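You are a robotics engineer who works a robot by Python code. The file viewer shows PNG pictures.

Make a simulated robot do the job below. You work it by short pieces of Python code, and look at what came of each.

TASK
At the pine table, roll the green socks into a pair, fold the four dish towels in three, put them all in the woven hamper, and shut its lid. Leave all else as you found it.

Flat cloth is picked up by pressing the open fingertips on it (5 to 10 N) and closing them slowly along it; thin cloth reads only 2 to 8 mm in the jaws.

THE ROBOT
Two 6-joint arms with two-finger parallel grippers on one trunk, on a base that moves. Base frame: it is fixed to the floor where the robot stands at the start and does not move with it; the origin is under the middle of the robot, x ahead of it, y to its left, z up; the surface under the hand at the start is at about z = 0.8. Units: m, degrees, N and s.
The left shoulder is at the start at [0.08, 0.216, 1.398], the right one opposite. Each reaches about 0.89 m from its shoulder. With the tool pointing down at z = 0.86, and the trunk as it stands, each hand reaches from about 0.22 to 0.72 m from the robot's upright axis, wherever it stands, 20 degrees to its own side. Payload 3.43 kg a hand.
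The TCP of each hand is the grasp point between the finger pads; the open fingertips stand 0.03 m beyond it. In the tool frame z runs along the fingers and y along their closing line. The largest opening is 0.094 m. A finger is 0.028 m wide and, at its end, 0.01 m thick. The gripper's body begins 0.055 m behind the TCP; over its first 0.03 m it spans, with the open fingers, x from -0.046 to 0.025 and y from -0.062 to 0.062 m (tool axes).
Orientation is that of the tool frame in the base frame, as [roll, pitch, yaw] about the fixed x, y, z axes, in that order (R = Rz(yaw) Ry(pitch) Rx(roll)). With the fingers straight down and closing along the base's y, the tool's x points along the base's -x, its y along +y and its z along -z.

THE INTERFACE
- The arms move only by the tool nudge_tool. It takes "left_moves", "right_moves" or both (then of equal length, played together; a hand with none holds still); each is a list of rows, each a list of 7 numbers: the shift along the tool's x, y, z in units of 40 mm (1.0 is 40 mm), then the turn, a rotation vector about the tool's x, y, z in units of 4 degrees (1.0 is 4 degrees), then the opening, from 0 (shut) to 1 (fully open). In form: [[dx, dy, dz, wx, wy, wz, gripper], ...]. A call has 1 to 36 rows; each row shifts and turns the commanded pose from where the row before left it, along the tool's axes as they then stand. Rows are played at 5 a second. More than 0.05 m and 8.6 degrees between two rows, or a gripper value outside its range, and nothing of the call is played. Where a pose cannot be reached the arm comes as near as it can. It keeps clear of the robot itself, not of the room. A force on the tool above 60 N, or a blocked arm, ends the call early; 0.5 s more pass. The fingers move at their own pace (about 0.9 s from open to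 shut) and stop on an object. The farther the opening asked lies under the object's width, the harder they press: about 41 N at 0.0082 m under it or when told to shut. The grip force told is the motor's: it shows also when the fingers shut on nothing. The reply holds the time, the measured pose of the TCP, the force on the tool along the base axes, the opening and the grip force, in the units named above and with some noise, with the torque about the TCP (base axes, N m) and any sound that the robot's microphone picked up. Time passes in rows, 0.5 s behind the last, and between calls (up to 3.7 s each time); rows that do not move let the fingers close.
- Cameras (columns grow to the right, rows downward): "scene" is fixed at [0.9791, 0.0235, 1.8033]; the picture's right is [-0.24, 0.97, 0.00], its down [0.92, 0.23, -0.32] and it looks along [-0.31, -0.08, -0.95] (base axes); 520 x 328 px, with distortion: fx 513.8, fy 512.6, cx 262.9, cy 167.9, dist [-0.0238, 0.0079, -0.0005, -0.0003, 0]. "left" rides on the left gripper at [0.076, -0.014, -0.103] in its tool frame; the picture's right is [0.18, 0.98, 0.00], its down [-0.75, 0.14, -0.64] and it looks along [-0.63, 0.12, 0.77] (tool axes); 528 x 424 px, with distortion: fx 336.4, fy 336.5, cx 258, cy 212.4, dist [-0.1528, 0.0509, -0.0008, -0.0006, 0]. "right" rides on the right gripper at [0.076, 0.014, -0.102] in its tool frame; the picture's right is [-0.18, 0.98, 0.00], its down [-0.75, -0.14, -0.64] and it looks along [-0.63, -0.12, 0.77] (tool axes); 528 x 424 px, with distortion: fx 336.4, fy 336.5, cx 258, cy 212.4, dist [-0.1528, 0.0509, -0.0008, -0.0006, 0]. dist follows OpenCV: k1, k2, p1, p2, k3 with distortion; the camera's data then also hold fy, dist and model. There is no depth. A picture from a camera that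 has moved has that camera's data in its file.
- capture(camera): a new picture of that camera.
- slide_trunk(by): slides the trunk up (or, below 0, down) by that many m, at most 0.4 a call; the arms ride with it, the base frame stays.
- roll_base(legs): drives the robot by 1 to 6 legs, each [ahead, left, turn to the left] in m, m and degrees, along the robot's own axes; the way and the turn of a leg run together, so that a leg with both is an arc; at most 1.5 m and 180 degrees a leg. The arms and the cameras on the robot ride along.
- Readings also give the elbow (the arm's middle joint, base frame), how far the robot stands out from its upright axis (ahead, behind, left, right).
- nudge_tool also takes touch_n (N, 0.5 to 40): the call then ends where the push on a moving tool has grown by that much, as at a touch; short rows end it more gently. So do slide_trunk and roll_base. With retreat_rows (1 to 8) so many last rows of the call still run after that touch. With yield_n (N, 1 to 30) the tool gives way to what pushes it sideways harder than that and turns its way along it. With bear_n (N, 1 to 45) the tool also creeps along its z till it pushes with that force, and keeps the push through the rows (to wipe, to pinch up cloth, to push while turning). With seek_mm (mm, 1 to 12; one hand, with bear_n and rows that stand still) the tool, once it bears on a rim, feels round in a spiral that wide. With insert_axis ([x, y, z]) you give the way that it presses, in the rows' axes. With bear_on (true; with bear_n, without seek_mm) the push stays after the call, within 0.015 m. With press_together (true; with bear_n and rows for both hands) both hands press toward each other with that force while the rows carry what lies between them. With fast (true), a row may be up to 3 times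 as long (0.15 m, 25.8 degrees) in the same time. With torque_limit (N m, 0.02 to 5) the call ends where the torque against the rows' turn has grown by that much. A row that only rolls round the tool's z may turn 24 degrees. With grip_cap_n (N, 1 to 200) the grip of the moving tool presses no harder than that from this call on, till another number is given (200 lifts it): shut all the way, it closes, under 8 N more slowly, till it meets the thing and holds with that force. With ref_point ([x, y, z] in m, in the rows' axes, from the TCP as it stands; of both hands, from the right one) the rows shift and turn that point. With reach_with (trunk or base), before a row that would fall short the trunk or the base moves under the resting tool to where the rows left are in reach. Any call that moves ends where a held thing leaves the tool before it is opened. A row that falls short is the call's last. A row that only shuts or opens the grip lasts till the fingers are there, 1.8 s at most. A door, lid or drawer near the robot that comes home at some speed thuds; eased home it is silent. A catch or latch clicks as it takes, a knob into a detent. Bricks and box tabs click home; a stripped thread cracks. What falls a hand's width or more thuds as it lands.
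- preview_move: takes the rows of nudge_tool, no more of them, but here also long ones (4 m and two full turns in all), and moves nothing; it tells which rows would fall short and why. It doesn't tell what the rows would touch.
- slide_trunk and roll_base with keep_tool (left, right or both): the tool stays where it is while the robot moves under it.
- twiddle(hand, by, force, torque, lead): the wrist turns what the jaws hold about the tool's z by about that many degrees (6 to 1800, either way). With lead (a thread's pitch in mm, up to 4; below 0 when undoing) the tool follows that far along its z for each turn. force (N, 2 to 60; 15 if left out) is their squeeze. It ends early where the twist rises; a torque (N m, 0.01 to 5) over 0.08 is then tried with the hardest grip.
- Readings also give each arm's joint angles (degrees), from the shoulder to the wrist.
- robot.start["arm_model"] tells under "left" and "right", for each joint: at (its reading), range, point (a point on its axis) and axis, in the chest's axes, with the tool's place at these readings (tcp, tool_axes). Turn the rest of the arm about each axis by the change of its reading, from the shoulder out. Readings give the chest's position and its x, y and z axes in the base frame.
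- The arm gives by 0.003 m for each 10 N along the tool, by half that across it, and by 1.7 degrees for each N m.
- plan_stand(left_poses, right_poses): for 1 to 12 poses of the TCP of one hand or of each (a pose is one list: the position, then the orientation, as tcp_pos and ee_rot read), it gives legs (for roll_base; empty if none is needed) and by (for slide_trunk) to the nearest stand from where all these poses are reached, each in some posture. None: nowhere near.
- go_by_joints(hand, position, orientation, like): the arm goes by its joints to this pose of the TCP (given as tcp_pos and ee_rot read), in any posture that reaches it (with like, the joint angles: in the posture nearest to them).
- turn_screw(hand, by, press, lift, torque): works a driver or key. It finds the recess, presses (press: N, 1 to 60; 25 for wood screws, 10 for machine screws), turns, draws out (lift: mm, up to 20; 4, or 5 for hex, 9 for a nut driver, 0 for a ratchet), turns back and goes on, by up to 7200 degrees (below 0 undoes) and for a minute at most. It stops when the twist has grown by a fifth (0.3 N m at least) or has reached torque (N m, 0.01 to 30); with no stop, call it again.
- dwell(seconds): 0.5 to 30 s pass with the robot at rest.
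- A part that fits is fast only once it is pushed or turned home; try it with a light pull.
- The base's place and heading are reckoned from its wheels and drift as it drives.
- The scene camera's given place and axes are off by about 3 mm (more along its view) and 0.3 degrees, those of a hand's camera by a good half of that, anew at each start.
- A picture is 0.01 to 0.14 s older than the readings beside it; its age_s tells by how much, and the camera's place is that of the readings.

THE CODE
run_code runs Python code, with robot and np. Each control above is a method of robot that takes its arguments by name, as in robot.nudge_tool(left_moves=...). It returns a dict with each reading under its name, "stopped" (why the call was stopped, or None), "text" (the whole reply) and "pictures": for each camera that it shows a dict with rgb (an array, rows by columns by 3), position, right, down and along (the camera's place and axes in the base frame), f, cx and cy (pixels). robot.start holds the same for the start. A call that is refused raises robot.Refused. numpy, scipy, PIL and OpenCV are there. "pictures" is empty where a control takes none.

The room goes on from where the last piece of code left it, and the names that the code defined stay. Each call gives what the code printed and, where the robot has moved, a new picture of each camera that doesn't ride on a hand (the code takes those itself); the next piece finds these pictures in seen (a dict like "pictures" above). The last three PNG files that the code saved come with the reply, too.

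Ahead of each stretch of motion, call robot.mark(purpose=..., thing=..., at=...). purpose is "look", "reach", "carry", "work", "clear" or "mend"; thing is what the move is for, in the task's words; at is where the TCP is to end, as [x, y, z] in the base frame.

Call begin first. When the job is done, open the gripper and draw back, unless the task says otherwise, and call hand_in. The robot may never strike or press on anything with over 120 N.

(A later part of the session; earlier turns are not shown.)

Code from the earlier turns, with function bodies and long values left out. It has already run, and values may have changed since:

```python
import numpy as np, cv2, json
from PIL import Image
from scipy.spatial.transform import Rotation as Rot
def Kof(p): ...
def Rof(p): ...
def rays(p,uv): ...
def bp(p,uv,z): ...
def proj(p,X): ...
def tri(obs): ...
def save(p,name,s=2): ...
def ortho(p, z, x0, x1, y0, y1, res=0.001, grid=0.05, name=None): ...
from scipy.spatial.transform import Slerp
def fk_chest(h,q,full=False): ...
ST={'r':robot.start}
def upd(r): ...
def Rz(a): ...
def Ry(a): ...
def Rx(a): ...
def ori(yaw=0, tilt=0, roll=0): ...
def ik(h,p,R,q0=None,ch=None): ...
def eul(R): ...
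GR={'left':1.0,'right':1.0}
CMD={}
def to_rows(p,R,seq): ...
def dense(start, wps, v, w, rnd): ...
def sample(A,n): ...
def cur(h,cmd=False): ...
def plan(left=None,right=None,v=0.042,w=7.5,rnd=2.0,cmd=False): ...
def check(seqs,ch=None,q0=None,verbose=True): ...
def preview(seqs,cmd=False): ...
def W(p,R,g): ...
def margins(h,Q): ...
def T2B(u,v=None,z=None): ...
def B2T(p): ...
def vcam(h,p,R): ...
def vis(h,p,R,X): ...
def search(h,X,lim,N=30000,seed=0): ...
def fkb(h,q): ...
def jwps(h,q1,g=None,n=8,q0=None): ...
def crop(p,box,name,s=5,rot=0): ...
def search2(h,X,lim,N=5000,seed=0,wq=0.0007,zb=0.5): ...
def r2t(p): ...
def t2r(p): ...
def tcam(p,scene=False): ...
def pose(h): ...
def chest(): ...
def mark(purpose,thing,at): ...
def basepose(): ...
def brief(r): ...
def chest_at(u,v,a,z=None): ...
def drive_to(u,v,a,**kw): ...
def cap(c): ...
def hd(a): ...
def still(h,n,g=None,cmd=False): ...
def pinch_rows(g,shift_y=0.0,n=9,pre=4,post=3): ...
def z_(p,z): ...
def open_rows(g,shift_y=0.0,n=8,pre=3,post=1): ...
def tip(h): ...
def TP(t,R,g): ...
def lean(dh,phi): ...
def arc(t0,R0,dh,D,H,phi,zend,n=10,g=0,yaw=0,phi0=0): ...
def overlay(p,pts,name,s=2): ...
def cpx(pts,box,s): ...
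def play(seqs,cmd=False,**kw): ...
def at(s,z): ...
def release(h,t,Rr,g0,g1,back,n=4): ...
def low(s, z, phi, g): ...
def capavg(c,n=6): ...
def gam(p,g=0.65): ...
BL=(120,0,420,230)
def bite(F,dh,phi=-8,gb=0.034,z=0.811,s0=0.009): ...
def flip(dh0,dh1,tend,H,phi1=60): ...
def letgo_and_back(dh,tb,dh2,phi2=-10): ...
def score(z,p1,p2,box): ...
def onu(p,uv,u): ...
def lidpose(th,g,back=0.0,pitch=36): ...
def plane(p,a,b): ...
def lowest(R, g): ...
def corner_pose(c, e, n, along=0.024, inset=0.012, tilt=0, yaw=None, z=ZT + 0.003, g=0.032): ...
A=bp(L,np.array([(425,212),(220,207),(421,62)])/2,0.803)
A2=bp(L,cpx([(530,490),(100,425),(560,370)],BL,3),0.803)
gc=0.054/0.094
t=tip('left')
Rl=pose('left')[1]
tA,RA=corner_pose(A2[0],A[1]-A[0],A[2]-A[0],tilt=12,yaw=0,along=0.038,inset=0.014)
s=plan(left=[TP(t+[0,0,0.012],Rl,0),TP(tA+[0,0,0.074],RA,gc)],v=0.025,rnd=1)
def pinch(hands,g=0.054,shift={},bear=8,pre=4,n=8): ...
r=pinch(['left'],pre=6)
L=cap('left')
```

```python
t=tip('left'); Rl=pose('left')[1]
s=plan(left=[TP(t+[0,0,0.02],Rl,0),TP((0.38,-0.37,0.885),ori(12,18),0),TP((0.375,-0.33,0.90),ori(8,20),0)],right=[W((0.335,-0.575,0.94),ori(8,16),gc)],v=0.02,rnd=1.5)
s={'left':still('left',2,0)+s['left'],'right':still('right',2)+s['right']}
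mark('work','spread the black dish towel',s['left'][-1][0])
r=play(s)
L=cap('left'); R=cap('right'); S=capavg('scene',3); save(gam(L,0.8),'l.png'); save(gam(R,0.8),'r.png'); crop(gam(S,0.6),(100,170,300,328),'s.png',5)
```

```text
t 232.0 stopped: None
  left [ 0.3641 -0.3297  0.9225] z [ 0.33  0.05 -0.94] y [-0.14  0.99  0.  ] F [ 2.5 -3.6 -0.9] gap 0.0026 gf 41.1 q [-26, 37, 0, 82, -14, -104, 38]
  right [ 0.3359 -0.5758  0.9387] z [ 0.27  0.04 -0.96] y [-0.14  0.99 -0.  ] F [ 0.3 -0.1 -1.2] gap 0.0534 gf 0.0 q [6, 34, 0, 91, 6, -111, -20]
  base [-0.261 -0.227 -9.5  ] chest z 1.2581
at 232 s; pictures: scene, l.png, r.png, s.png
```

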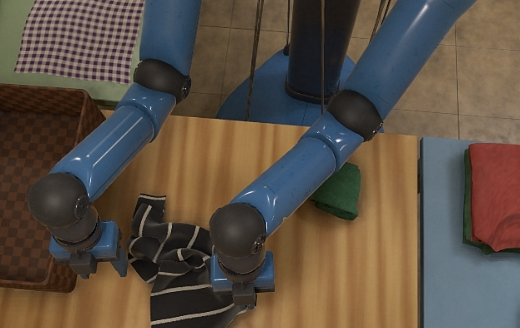

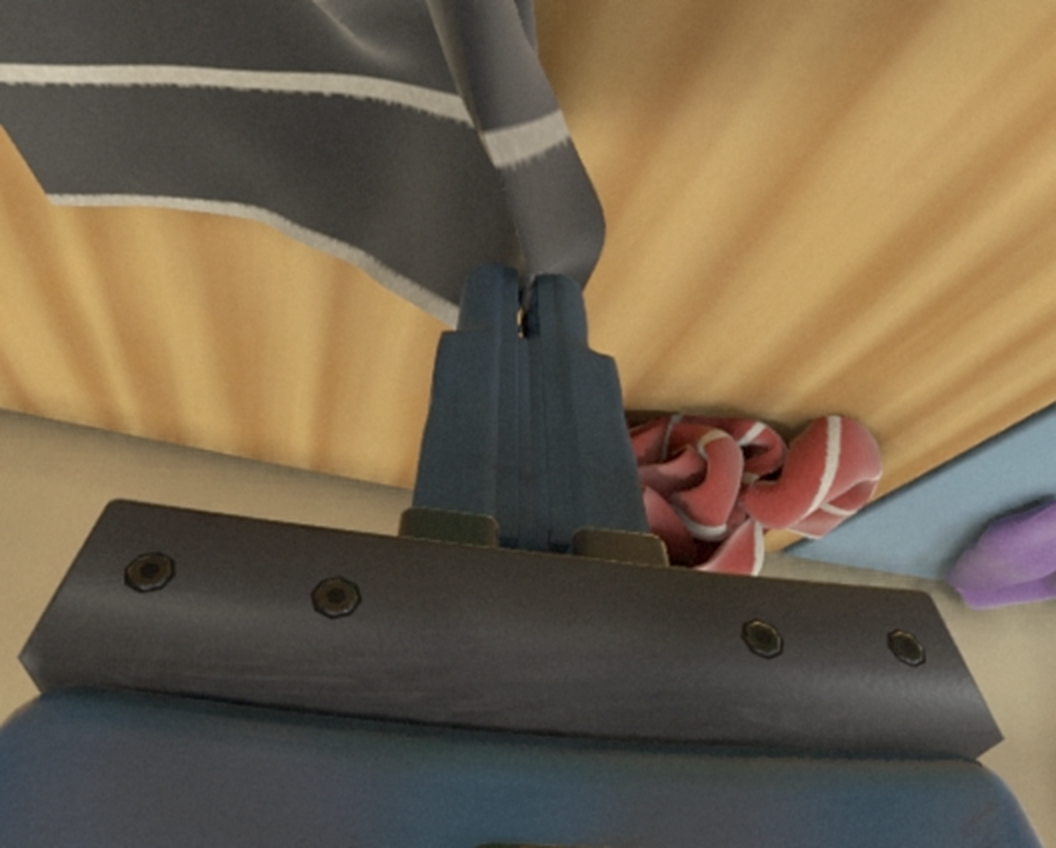

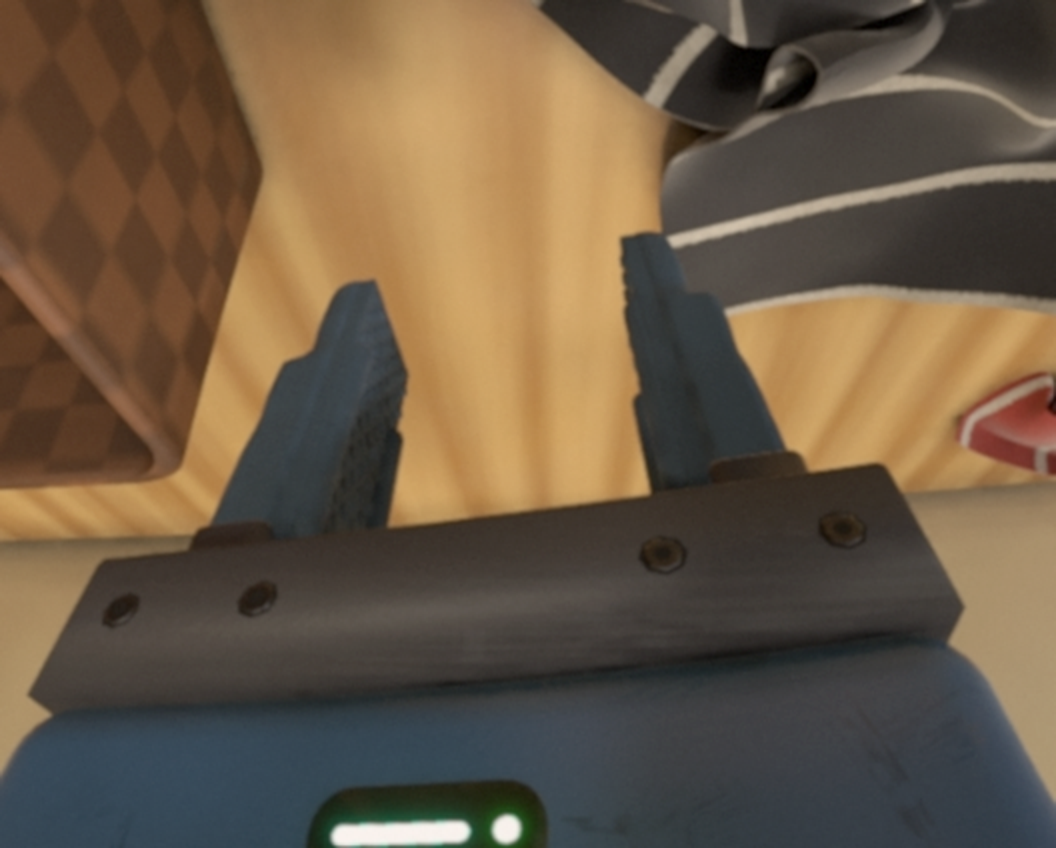

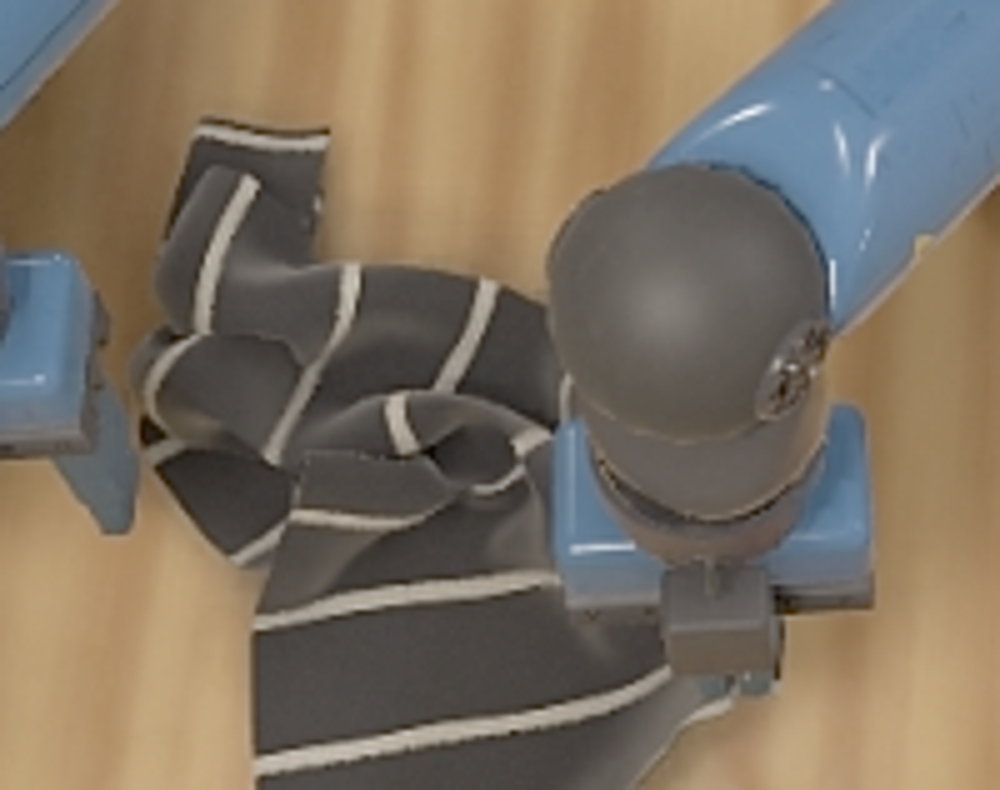

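```python
print('stripe end',tri([(R,(668/2,243/2)),(S,cpx((255,767),(100,170),5))]))
for z in (0.803,0.815): print(z,bp(L,np.array([(47,205),(140,206),(0,122)])/2,z)[:,:2].ravel(),bp(R,np.array([(727,316),(800,300),(668,243)])/2,z)[:,:2].ravel())
```

```text
stripe end (array([ 0.4236, -0.5076,  0.7986]), [0.0005513529699223753, 0.000551352969922225])
0.803 [ 0.4835 -0.4956  0.4714 -0.4565  0.4456 -0.5027] [ 0.4658 -0.4733  0.457  -0.4398  0.4194 -0.5086]
0.815 [ 0.4694 -0.487   0.4582 -0.4503  0.4339 -0.4936] [ 0.4527 -0.4791  0.4444 -0.4475  0.409  -0.5124]
at 232 s; pictures: none, as the robot has not moved
```

```python
B=np.array([0.482,-0.496,0]); tB,RB_=corner_pose(B,(-0.27,0.96),(-1,-0.2),tilt=13,yaw=0,along=0.038,inset=0.015); print(tB)
s=plan(left=[TP((0.39,-0.335,0.868),ori(8,20),0)],right=[TP(tB-0.06*RB_[:,2]+[0,-0.01,0],RB_,gc),TP(tB+[0,0,0.004],RB_,gc)],v=0.025,rnd=1.5)
mark('reach','the second corner of the black dish towel',s['right'][-1][0])
r=play(s); R=cap('right'); BR=(100,0,400,230); crop(gam(R,0.8),BR,'r0.png',3); L=cap('left'); save(gam(L,0.8),'l.png')
```

```text
[ 0.4573 -0.4635  0.8062]
t 234.5 stopped: None
  left [ 0.3802 -0.3369  0.8968] z [ 0.34  0.05 -0.94] y [-0.14  0.99  0.  ] F [ 0.3 -1.4  0.8] gap 0.0026 gf 41.6 q [-26, 38, 0, 75, -14, -98, 39]
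  right [ 0.4502 -0.4643  0.8392] z [ 0.22  0.06 -0.97] y [-0.27  0.96  0.01] F [-0.4 -0.3  1. ] gap 0.0534 gf 0.1 q [-7, 51, 0, 42, 4, -81, -18]
  base [-0.261 -0.227 -9.5  ] chest z 1.2581
at 234 s; pictures: scene, r0.png, l.png
```

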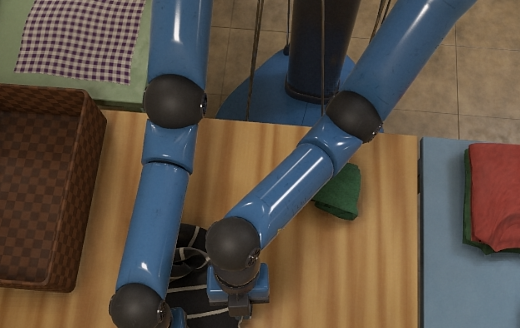

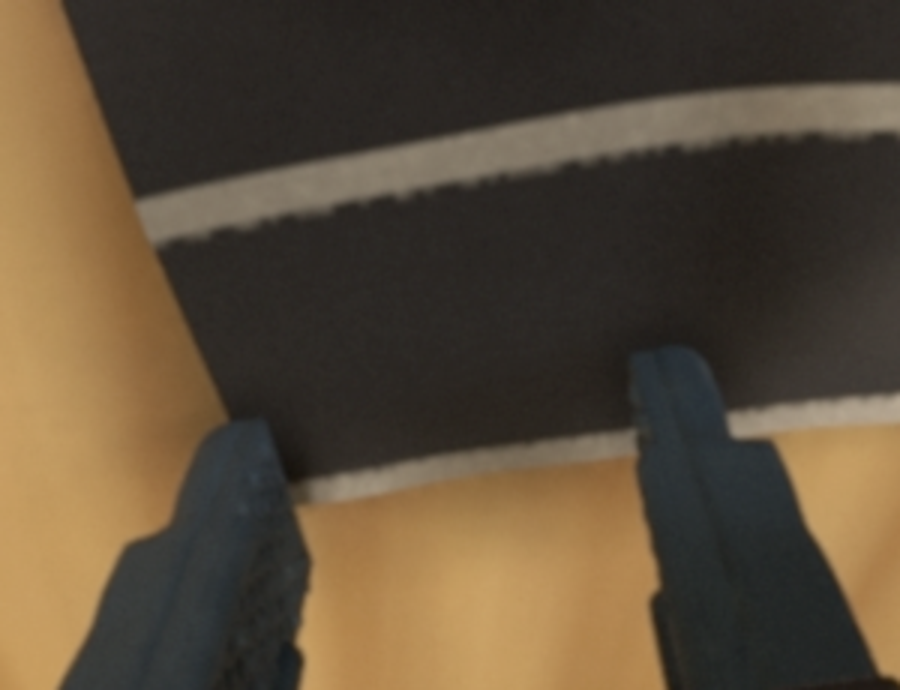

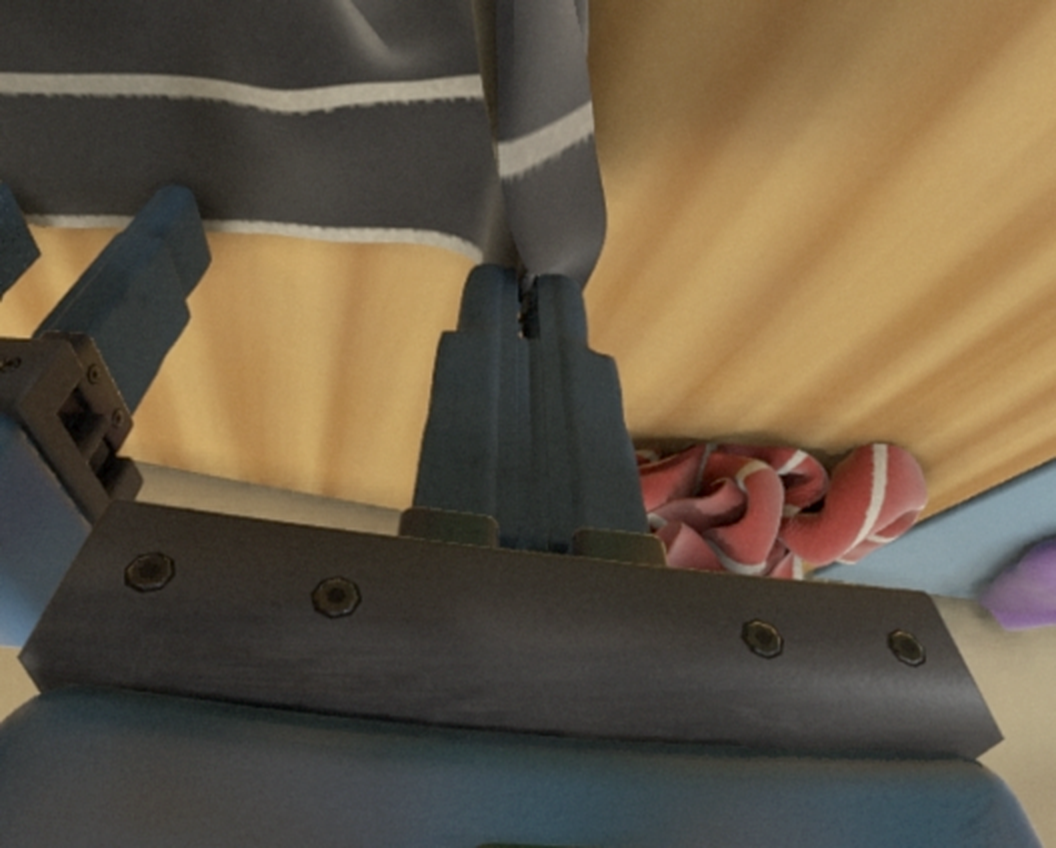

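```python
r=play({'right':[TP(tB+0.004*RB_[:,1]+[-0.002,0,0.001],RB_,gc)]},quiet=True)
r=pinch(['right'],pre=4); print(tip('right'))
R=cap('right'); crop(gam(R,0.8),BR,'r0.png',3); L=cap('left'); save(gam(L,0.8),'l.png')
```

```text
t 243.4 stopped: None
  left [ 0.3792 -0.3368  0.8976] z [ 0.34  0.05 -0.94] y [-0.14  0.99  0.  ] F [ 0.9 -0.9  0.1] gap 0.0026 gf 41.5 q [-26, 38, 0, 75, -14, -98, 39]
  right [ 0.4504 -0.461   0.8335] z [ 0.22  0.06 -0.97] y [-0.28  0.96 -0.  ] F [-0.1  0.   7.9] gap 0.0035 gf 5.9 q [-7, 52, 0, 40, 4, -79, -18]
  base [-0.261 -0.227 -9.5  ] chest z 1.2581
[ 0.457  -0.4592  0.8043]
at 243 s; pictures: scene, r0.png, l.png
```

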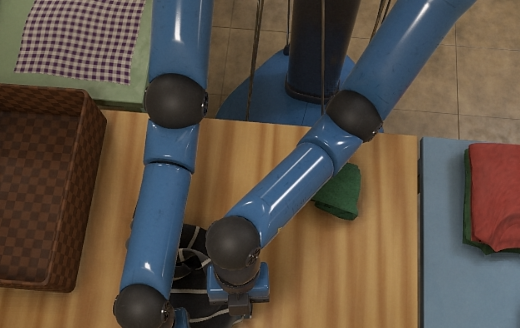

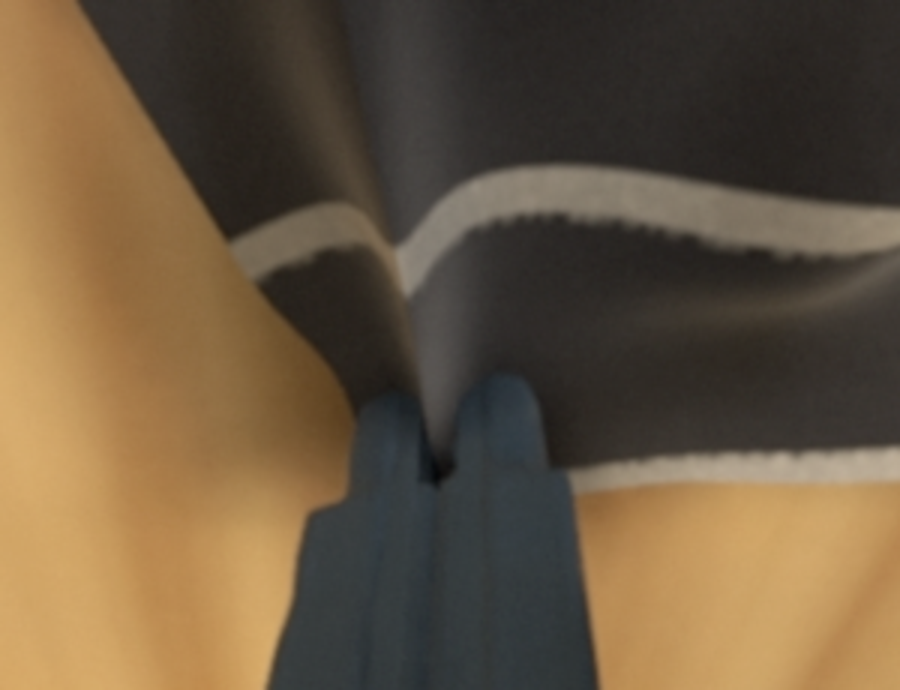

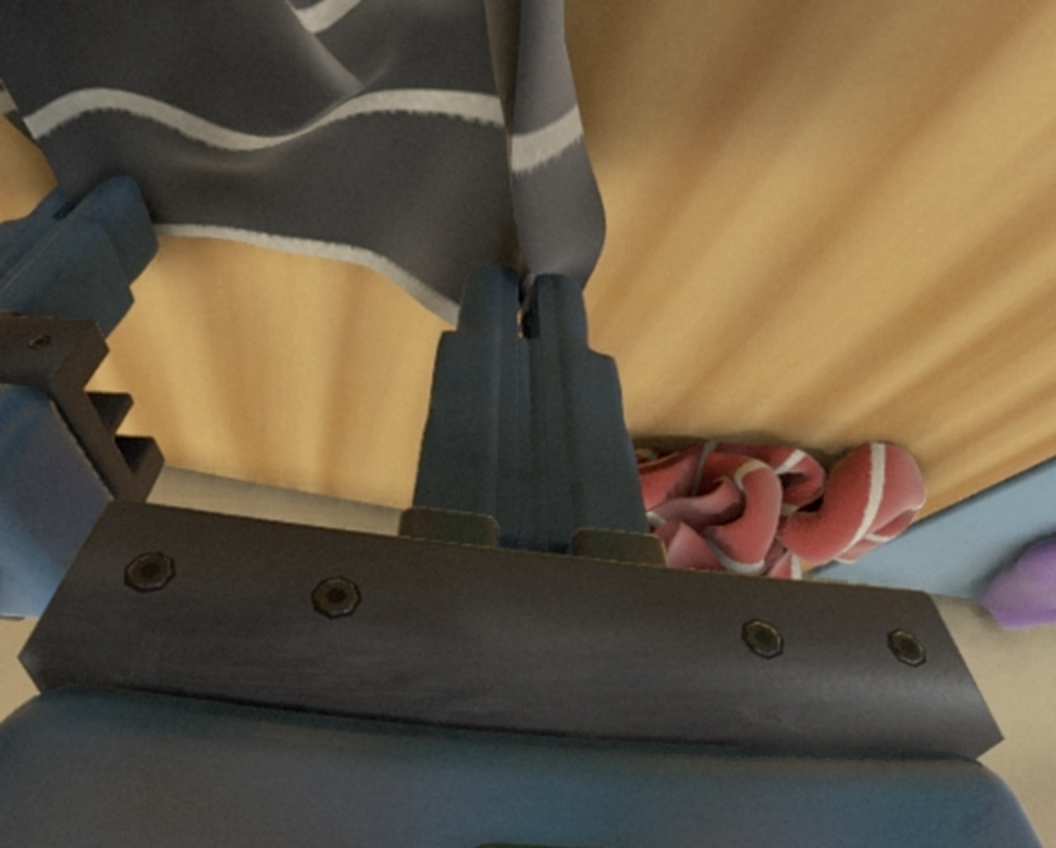

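```python
def two(u,vc,z,sep,tilt,g=0,yaw=0):
    e=hd(yaw+90); c=np.array([u,vc,z])
    return TP(c+e*sep/2,ori(yaw,tilt),g),TP(c-e*sep/2,ori(yaw,tilt),g)
def plan2(pairs,**kw):
    # both hands through matching waypoints, on one clock
    st=(cur('left'),cur('right')); pts=[st]+list(pairs); v=kw.get('v',0.04); w=kw.get('w',7.5); rnd=kw.get('rnd',1.5)
    cols=[[],[]]
    for a,b in zip(pts[:-1],pts[1:]):
        c=max(max(np.linalg.norm(b[i][0]-a[i][0])/v,np.degrees(Rot.from_matrix(a[i][1].T@b[i][1]).magnitude())/w) for i in (0,1))
        n=max(1,int(round(c*20))); s=np.arange(n)/n
        for i in (0,1):
            Q=Slerp([0,1],Rot.from_matrix([a[i][1],b[i][1]]))(s).as_quat()
            cols[i].append(np.c_[a[i][0]+s[:,None]*(b[i][0]-a[i][0]),Q,a[i][2]+s*(b[i][2]-a[i][2])])
    out={}
    for i,h in enumerate(('left','right')):
        e=pts[-1][i]; A=np.vstack(cols[i]+[np.r_[e[0],Rot.from_matrix(e[1]).as_quat(),e[2]][None]])
        for j in range(1,len(A)):
            if A[j,3:7]@A[j-1,3:7]<0: A[j,3:7]*=-1
        k=max(1,int(rnd*20)); A=np.r_[np.repeat(A[:1],k,0),A,np.repeat(A[-1:],k,0)]; ker=np.ones(k+1)/(k+1)
        A=np.array([np.convolve(A[:,j],ker,'valid') for j in range(8)]).T
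        out[h]=sample(A,int(np.ceil((len(A)-1)/20)))
    return out
def pre(s,n=2): return {h:still(h,n,0)+v for h,v in s.items()}
tl,tr=tip('left'),tip('right')
s=pre(plan2([(TP(tl+[0,0,0.015],pose('left')[1],0),TP(tr+[0,0,0.025],pose('right')[1],0)),two(0.38,-0.42,0.95,0.158,30),two(0.29,-0.43,1.04,0.162,50)],v=0.035))
check(s); mark('work','spread the black dish towel',(0.15,-0.51,1.28))
r=play(s)
r=upd(robot.slide_trunk(by=0.19)); CMD.clear(); brief(r)
S=capavg('scene',3); save(gam(S,0.7),'s.png'); L=cap('left'); save(gam(L,0.8),'l.png')
```

```text
left 13 rows; worst err 0.0000 at 7 qmin [ -42.   27.    0.   75.  -38. -104.   28.] qmax [-26.  39.   0. 117. -14. -98.  39.] end [ -42.   27.    0.  117.  -38. -104.   28.]
right 13 rows; worst err 0.0000 at 12 qmin [  -7.   19.    0.   40.    3. -103.  -18.] qmax [  1.  52.   0. 133.   8. -79.  -4.] end [   1.   19.    0.  133.    8. -102.   -5.]
t 246.5 stopped: None
  left [ 0.2686 -0.3484  1.059 ] z [ 0.76 -0.   -0.65] y [ 0.  1. -0.] F [ 1.  -1.6 -2. ] gap 0.0026 gf 40.7 q [-42, 28, 0, 117, -38, -104, 28]
  right [ 0.2673 -0.511   1.0543] z [ 0.76 -0.   -0.65] y [0. 1. 0.] F [ 2.3  0.2 -1.3] gap 0.0023 gf 41.1 q [1, 18, 0, 133, 8, -102, -5]
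  base [-0.261 -0.227 -9.4  ] chest z 1.2581
t 249.7 stopped: None
  left [ 0.2687 -0.3492  1.2478] z [ 0.76 -0.   -0.65] y [ 0.  1. -0.] F [ 1.3 -1.4 -1. ] gap 0.0026 gf 41.0 q [-42, 28, 0, 117, -38, -104, 28]
  right [ 0.2678 -0.5113  1.2437] z [ 0.76 -0.   -0.65] y [ 0.  1. -0.] F [ 0.5 -0.6 -2.7] gap 0.0023 gf 40.9 q [1, 18, 0, 133, 8, -102, -5]
  base [-0.261 -0.227 -9.5  ] chest z 1.4478
at 252 s; pictures: scene, s.png, l.png
```

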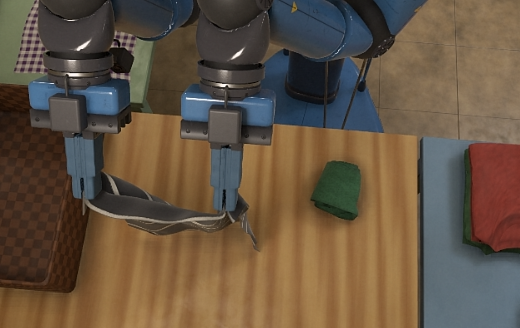

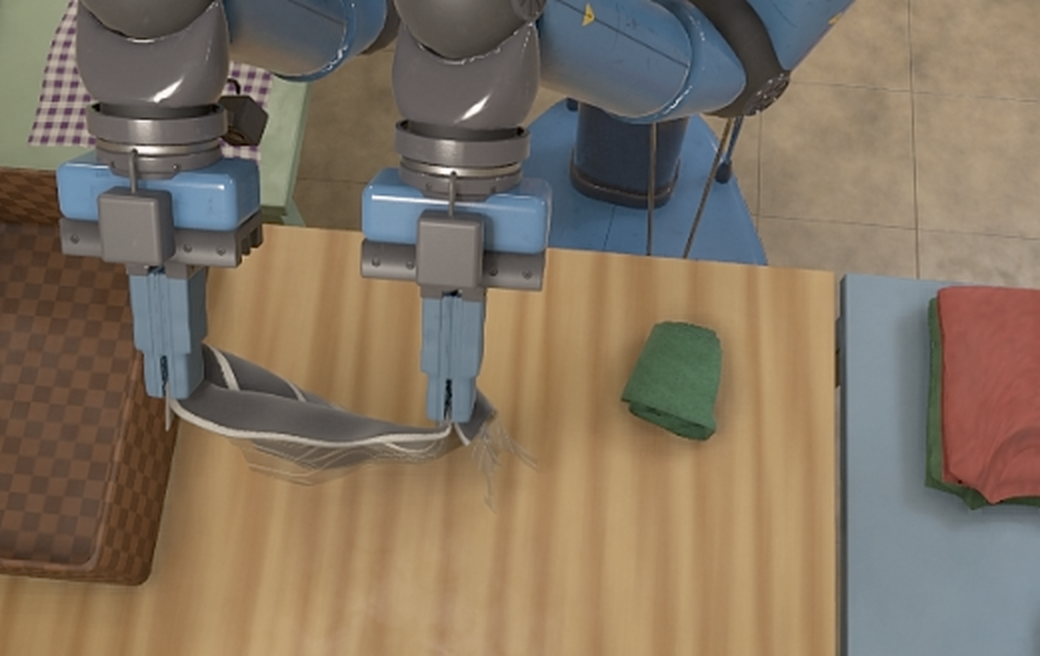

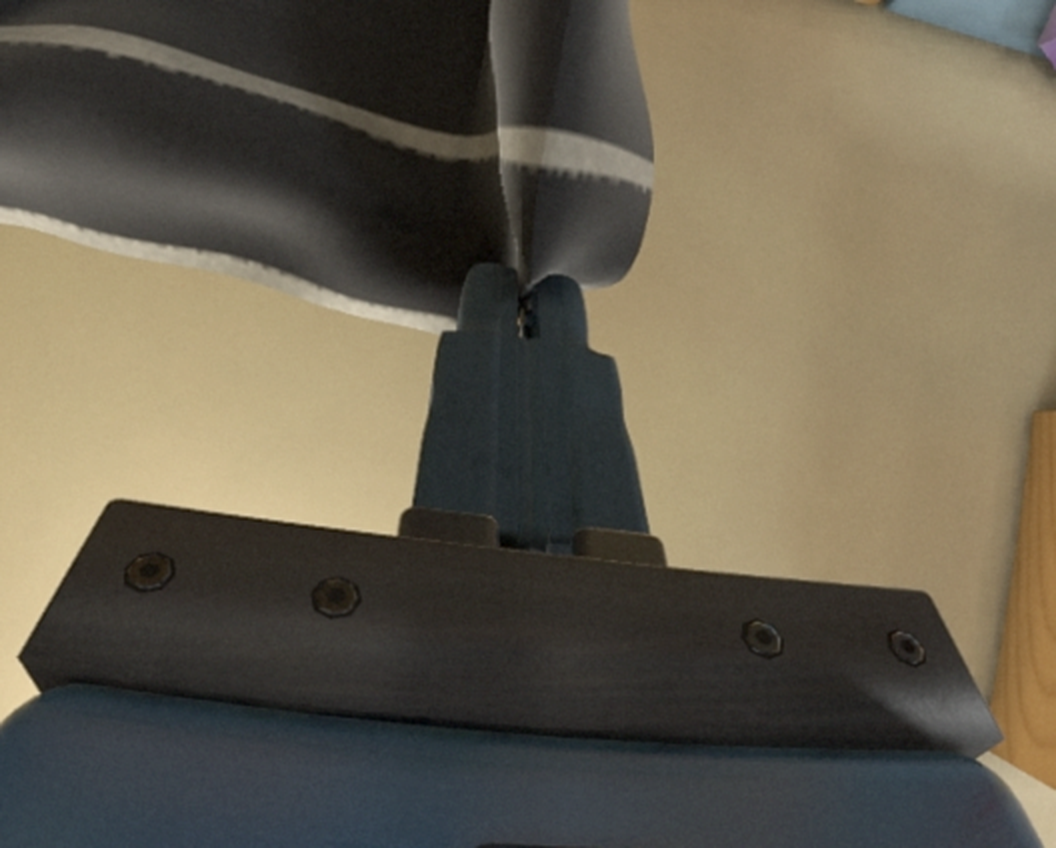

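```python
ims=[]
for i in range(4):
    S=cap('scene'); ims.append(np.array(Image.fromarray(gam(S,0.6)['rgb']).crop((50,140,300,280)).resize((750,420),Image.BICUBIC)))
Image.fromarray(np.vstack([np.hstack(ims[:2]),np.hstack(ims[2:])])).save('s.png')
R=cap('right'); save(gam(R,0.8),'r.png')
```

```text
at 253 s; pictures: s.png, r.png
```

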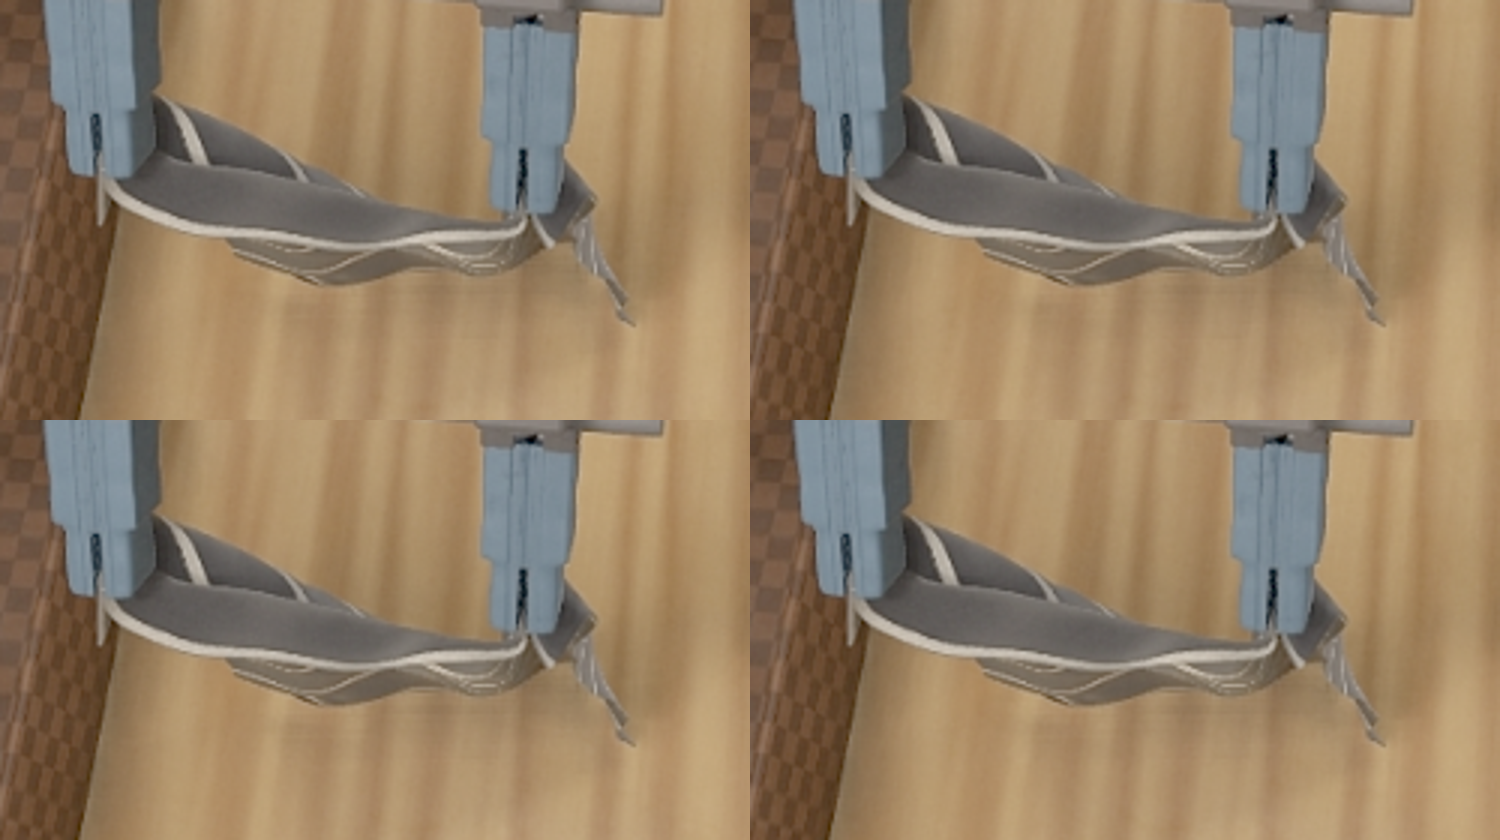

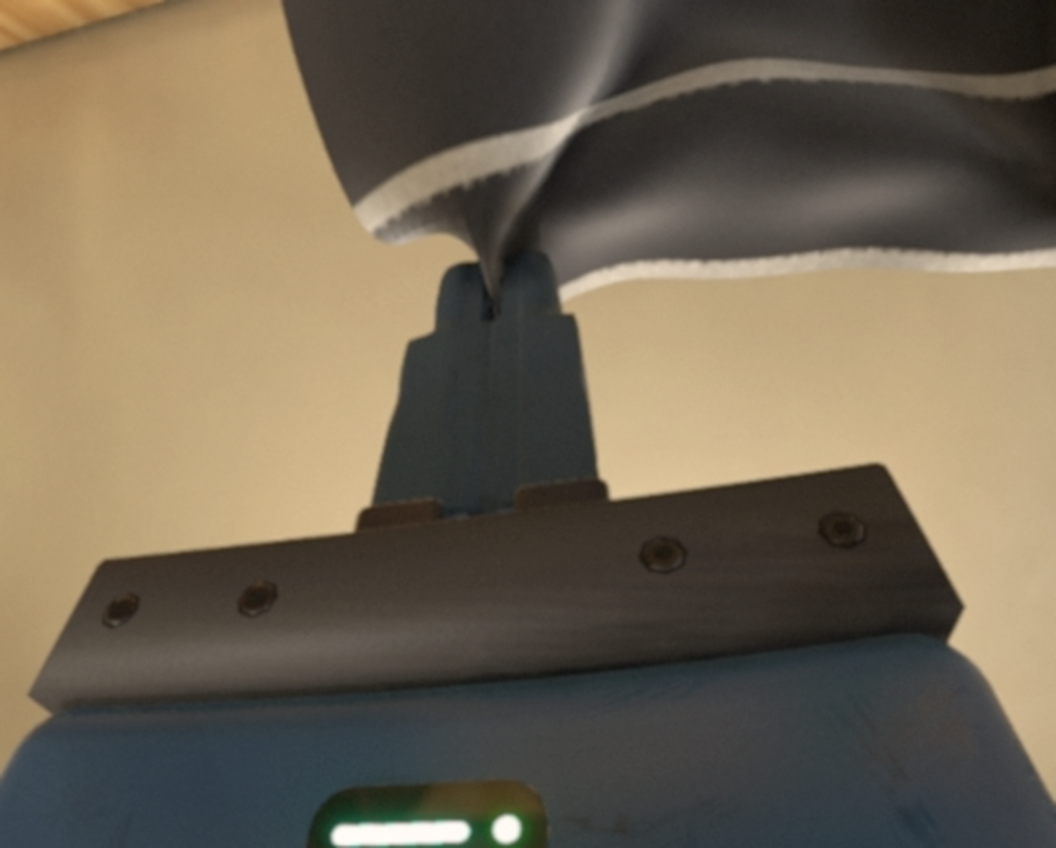

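```python
import inspect
ps=cap('scene'); pl=cap('left'); pr=cap('right')
save(ps,'s.png',2); save(pl,'l.png',2); save(pr,'r.png',2)
print(pose('left'),pose('right'),basepose(),chest())
```

```text
(array([ 0.2687, -0.3492,  1.2478]), array([[-0.6468,  0.0001,  0.7627],
       [-0.0034,  1.    , -0.003 ],
       [-0.7627, -0.0045, -0.6468]])) (array([ 0.2678, -0.5113,  1.2437]), array([[-0.6468,  0.0035,  0.7627],
       [ 0.0023,  1.    , -0.0027],
       [-0.7627, -0.    , -0.6468]])) (np.float64(-0.2608569087298847), np.float64(-0.22658259678953416), -9.5) (array([-0.2624, -0.2267,  1.4478]), array([[ 0.987 ,  0.1608,  0.0005],
       [-0.1608,  0.987 , -0.0002],
       [-0.0005,  0.0001,  1.    ]]))
at 253 s; pictures: s.png, l.png, r.png
```

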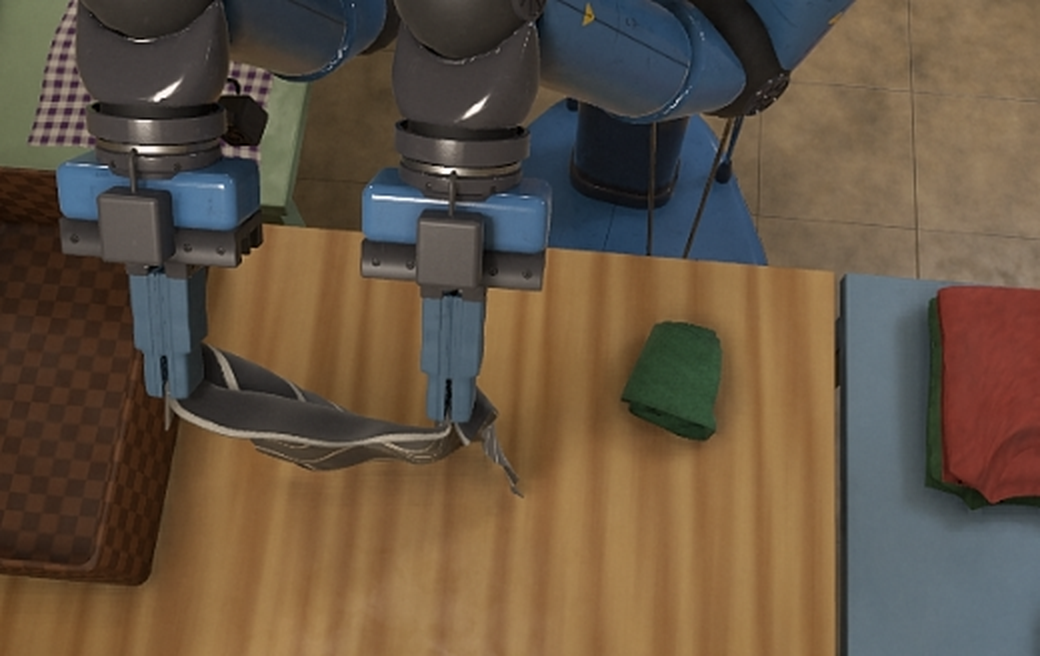

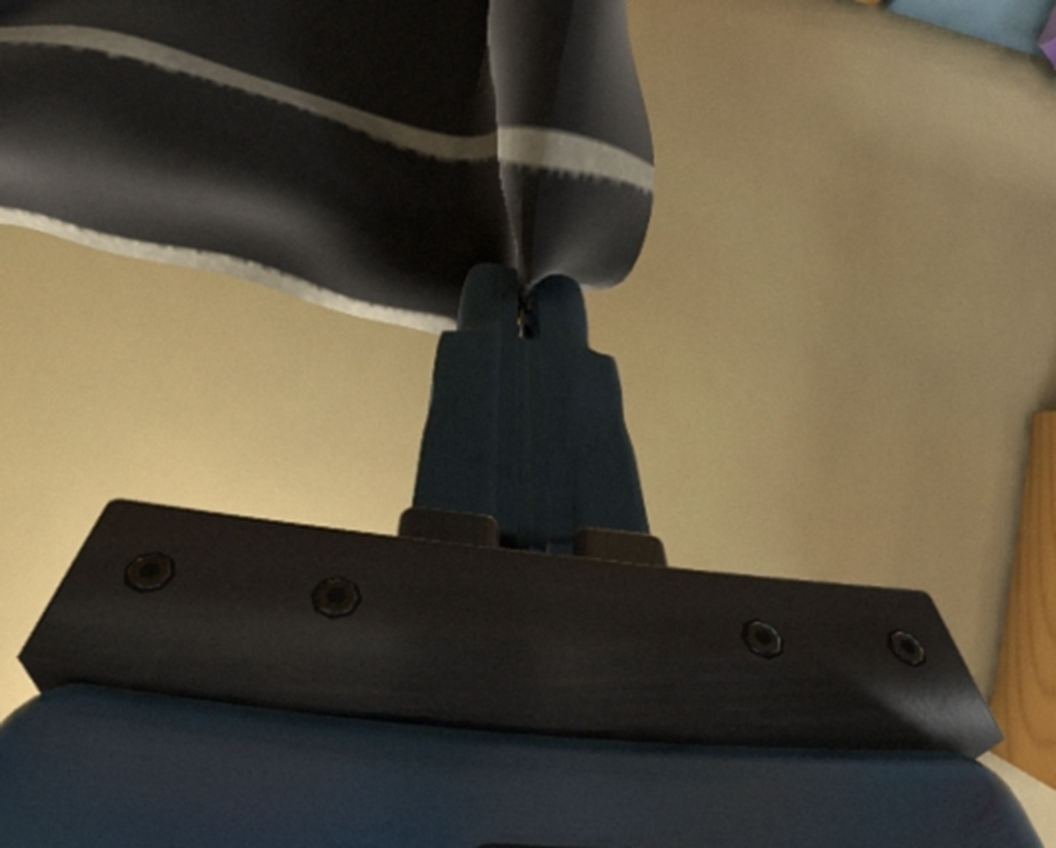

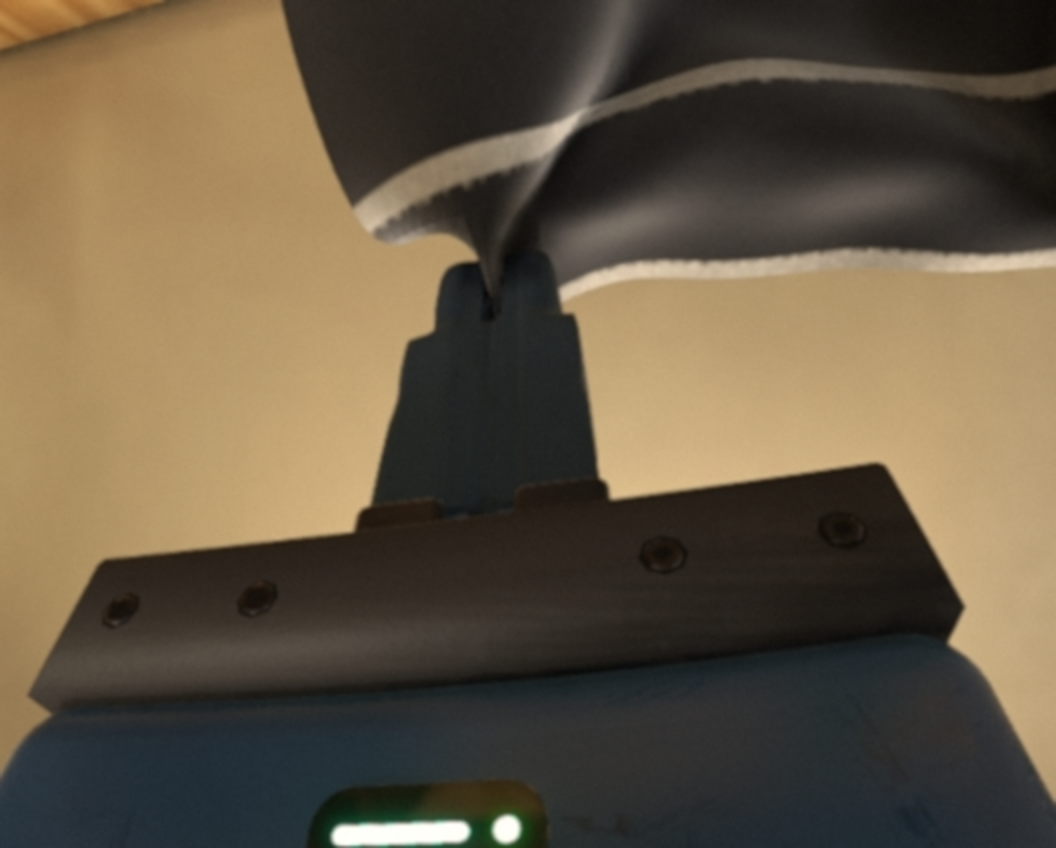

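```python
q0={h:ST['r'][h+'_joint angles'] for h in ('left','right')}
print(q0)
for u in (0.25,0.2,0.15,0.10,0.05):
    for tilt in (20,30,40,50):
        a,b=two(u,-0.43,1.215,0.165,tilt)
        s=plan2([(a,b)])
        o=check(s,verbose=False)
        print(u,tilt,[ (round(o[h][1].max(),3), o[h][0][-1].round().tolist()) for h in o])
```

```text
{'left': [-41.7, 27.5, 0.0, 117.0, -37.6, -104.3, 28.0], 'right': [0.8, 18.4, 0.0, 132.9, 7.7, -101.9, -4.8]}
0.25 20 [(np.float64(0.058), [-37.0, 30.0, 0.0, 115.0, -21.0, -115.0, 32.0]), (np.float64(0.062), [-0.0, 22.0, 0.0, 128.0, 5.0, -115.0, -6.0])]
0.25 30 [(np.float64(0.031), [-40.0, 29.0, 0.0, 117.0, -28.0, -115.0, 30.0]), (np.float64(0.033), [1.0, 21.0, 0.0, 132.0, 6.0, -115.0, -5.0])]
0.25 40 [(np.float64(0.003), [-43.0, 28.0, 0.0, 120.0, -35.0, -115.0, 28.0]), (np.float64(0.003), [2.0, 20.0, 0.0, 136.0, 8.0, -115.0, -5.0])]
0.25 50 [(np.float64(0.0), [-46.0, 23.0, 0.0, 122.0, -41.0, -106.0, 30.0]), (np.float64(0.0), [3.0, 12.0, 0.0, 140.0, 9.0, -103.0, -6.0])]
0.2 20 [(np.float64(0.071), [-43.0, 24.0, 0.0, 123.0, -24.0, -115.0, 34.0]), (np.float64(0.073), [1.0, 14.0, 0.0, 139.0, 5.0, -115.0, -6.0])]
0.2 30 [(np.float64(0.044), [-46.0, 23.0, 0.0, 125.0, -32.0, -115.0, 32.0]), (np.float64(0.043), [2.0, 13.0, 0.0, 142.0, 8.0, -115.0, -6.0])]
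0.2 40 [(np.float64(0.015), [-50.0, 23.0, 0.0, 126.0, -40.0, -115.0, 30.0]), (np.float64(0.013), [4.0, 12.0, 0.0, 145.0, 9.0, -115.0, -5.0])]
0.2 50 [(np.float64(0.0), [-53.0, 20.0, 0.0, 127.0, -46.0, -110.0, 31.0]), (np.float64(0.008), [5.0, 8.0, 0.0, 147.0, 12.0, -106.0, -6.0])]
0.15 20 [(np.float64(0.081), [-49.0, 18.0, 0.0, 130.0, -27.0, -115.0, 37.0]), (np.float64(0.08), [3.0, 6.0, 0.0, 147.0, 7.0, -115.0, -7.0])]
0.15 30 [(np.float64(0.055), [-53.0, 18.0, 0.0, 131.0, -37.0, -115.0, 34.0]), (np.float64(0.055), [6.0, 8.0, 0.0, 147.0, 11.0, -115.0, -7.0])]
0.15 40 [(np.float64(0.027), [-57.0, 18.0, 0.0, 131.0, -45.0, -115.0, 33.0]), (np.float64(0.04), [8.0, 9.0, 0.0, 147.0, 15.0, -115.0, -7.0])]
0.15 50 [(np.float64(0.0), [-60.0, 18.0, 0.0, 131.0, -52.0, -114.0, 32.0]), (np.float64(0.048), [12.0, 8.0, 0.0, 147.0, 21.0, -112.0, -8.0])]
0.1 20 [(np.float64(0.091), [-56.0, 13.0, 0.0, 136.0, -30.0, -115.0, 41.0]), (np.float64(0.098), [8.0, 3.0, 0.0, 147.0, 12.0, -115.0, -9.0])]
0.1 30 [(np.float64(0.065), [-61.0, 14.0, 0.0, 136.0, -41.0, -115.0, 38.0]), (np.float64(0.084), [13.0, 4.0, 0.0, 147.0, 20.0, -115.0, -9.0])]
0.1 40 [(np.float64(0.038), [-65.0, 14.0, 0.0, 135.0, -50.0, -115.0, 36.0]), (np.float64(0.078), [19.0, 5.0, 0.0, 147.0, 29.0, -115.0, -10.0])]
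0.1 50 [(np.float64(0.01), [-69.0, 14.0, 0.0, 134.0, -58.0, -115.0, 35.0]), (np.float64(0.083), [25.0, 5.0, 0.0, 147.0, 39.0, -115.0, -11.0])]
0.05 20 [(np.float64(0.099), [-64.0, 9.0, 0.0, 141.0, -33.0, -115.0, 46.0]), (np.float64(0.125), [17.0, -1.0, 0.0, 147.0, 22.0, -115.0, -12.0])]
0.05 30 [(np.float64(0.075), [-70.0, 10.0, 0.0, 140.0, -46.0, -115.0, 43.0]), (np.float64(0.115), [26.0, -1.0, 0.0, 147.0, 36.0, -115.0, -14.0])]
0.05 40 [(np.float64(0.05), [-74.0, 11.0, 0.0, 138.0, -56.0, -115.0, 40.0]), (np.float64(0.109), [35.0, -1.0, 0.0, 147.0, 49.0, -115.0, -17.0])]
0.05 50 [(np.float64(0.024), [-78.0, 11.0, 0.0, 136.0, -64.0, -115.0, 39.0]), (np.float64(0.107), [45.0, -5.0, 0.0, 147.0, 60.0, -112.0, -25.0])]
at 253 s; pictures: none, as the robot has not moved
```

```python
BASE_R=(-0.261,-0.227,-9.5)
ch=chest_at(*BASE_R,1.258)
for tilt in (0,10):
    a,b=two(0.43,-0.445,0.805,0.172,tilt)
    print([ (ik(h,x[0],x[1],None,ch)[1].round(4), ik(h,x[0],x[1],None,ch)[0].round()) for h,x in (('left',a),('right',b))])
mark('carry','black dish towel',[-0.07,-0.44,1.245])
r=drive_to(-0.60,-0.237,-9.5)
print(tip('left'),tip('right'))
```

```text
[(np.float64(0.0117), array([-20.,  66.,   0.,  12.,   0., -76.,  30.])), (np.float64(0.0031), array([ -3.,  66.,   0.,  12.,   0., -78.,  -7.]))]
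[(np.float64(0.0), array([-22.,  53.,   0.,  37.,  -5., -82.,  32.])), (np.float64(0.0), array([ -2.,  48.,   0.,  48.,   1., -86.,  -7.]))]
t 255.6 stopped: None
  left [-0.0607 -0.3625  1.247 ] z [ 0.76 -0.   -0.65] y [ 0.  1. -0.] F [-0.8 -3.6 -0.5] gap 0.0026 gf 41.0 q [-42, 28, 0, 117, -38, -104, 28]
  right [-0.0621 -0.525   1.2428] z [ 0.76 -0.   -0.65] y [0. 1. 0.] F [-0.9  0.1 -1.2] gap 0.0023 gf 41.5 q [1, 18, 0, 133, 8, -102, -5]
  base [-0.594 -0.243 -9.3  ] chest z 1.4478
[-0.0379 -0.3625  1.2275] [-0.0393 -0.5251  1.2234]
at 256 s; pictures: scene
```

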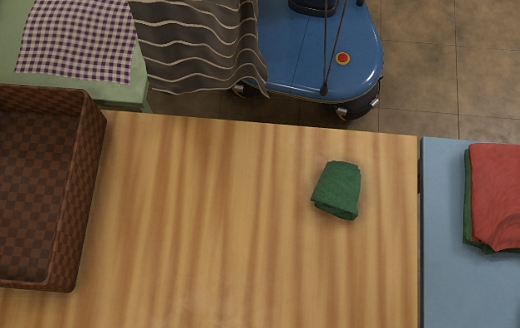

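```python
ps=cap('scene'); crop(ps,(100,0,330,140),'s.png',5)
for uv in [(160,88),(268,98),(240,82),(200,92)]:
    print(uv,[bp(ps,uv,z).round(3) for z in (0.80,0.85)])
```

```text
(160, 88) [array([[-0.065, -0.564,  0.8  ]]), array([[-0.04 , -0.551,  0.85 ]])]
(268, 98) [array([[-0.061, -0.328,  0.8  ]]), array([[-0.036, -0.326,  0.85 ]])]
(240, 82) [array([[-0.095, -0.392,  0.8  ]]), array([[-0.068, -0.388,  0.85 ]])]
(200, 92) [array([[-0.063, -0.476,  0.8  ]]), array([[-0.038, -0.467,  0.85 ]])]
at 260 s; pictures: s.png
```

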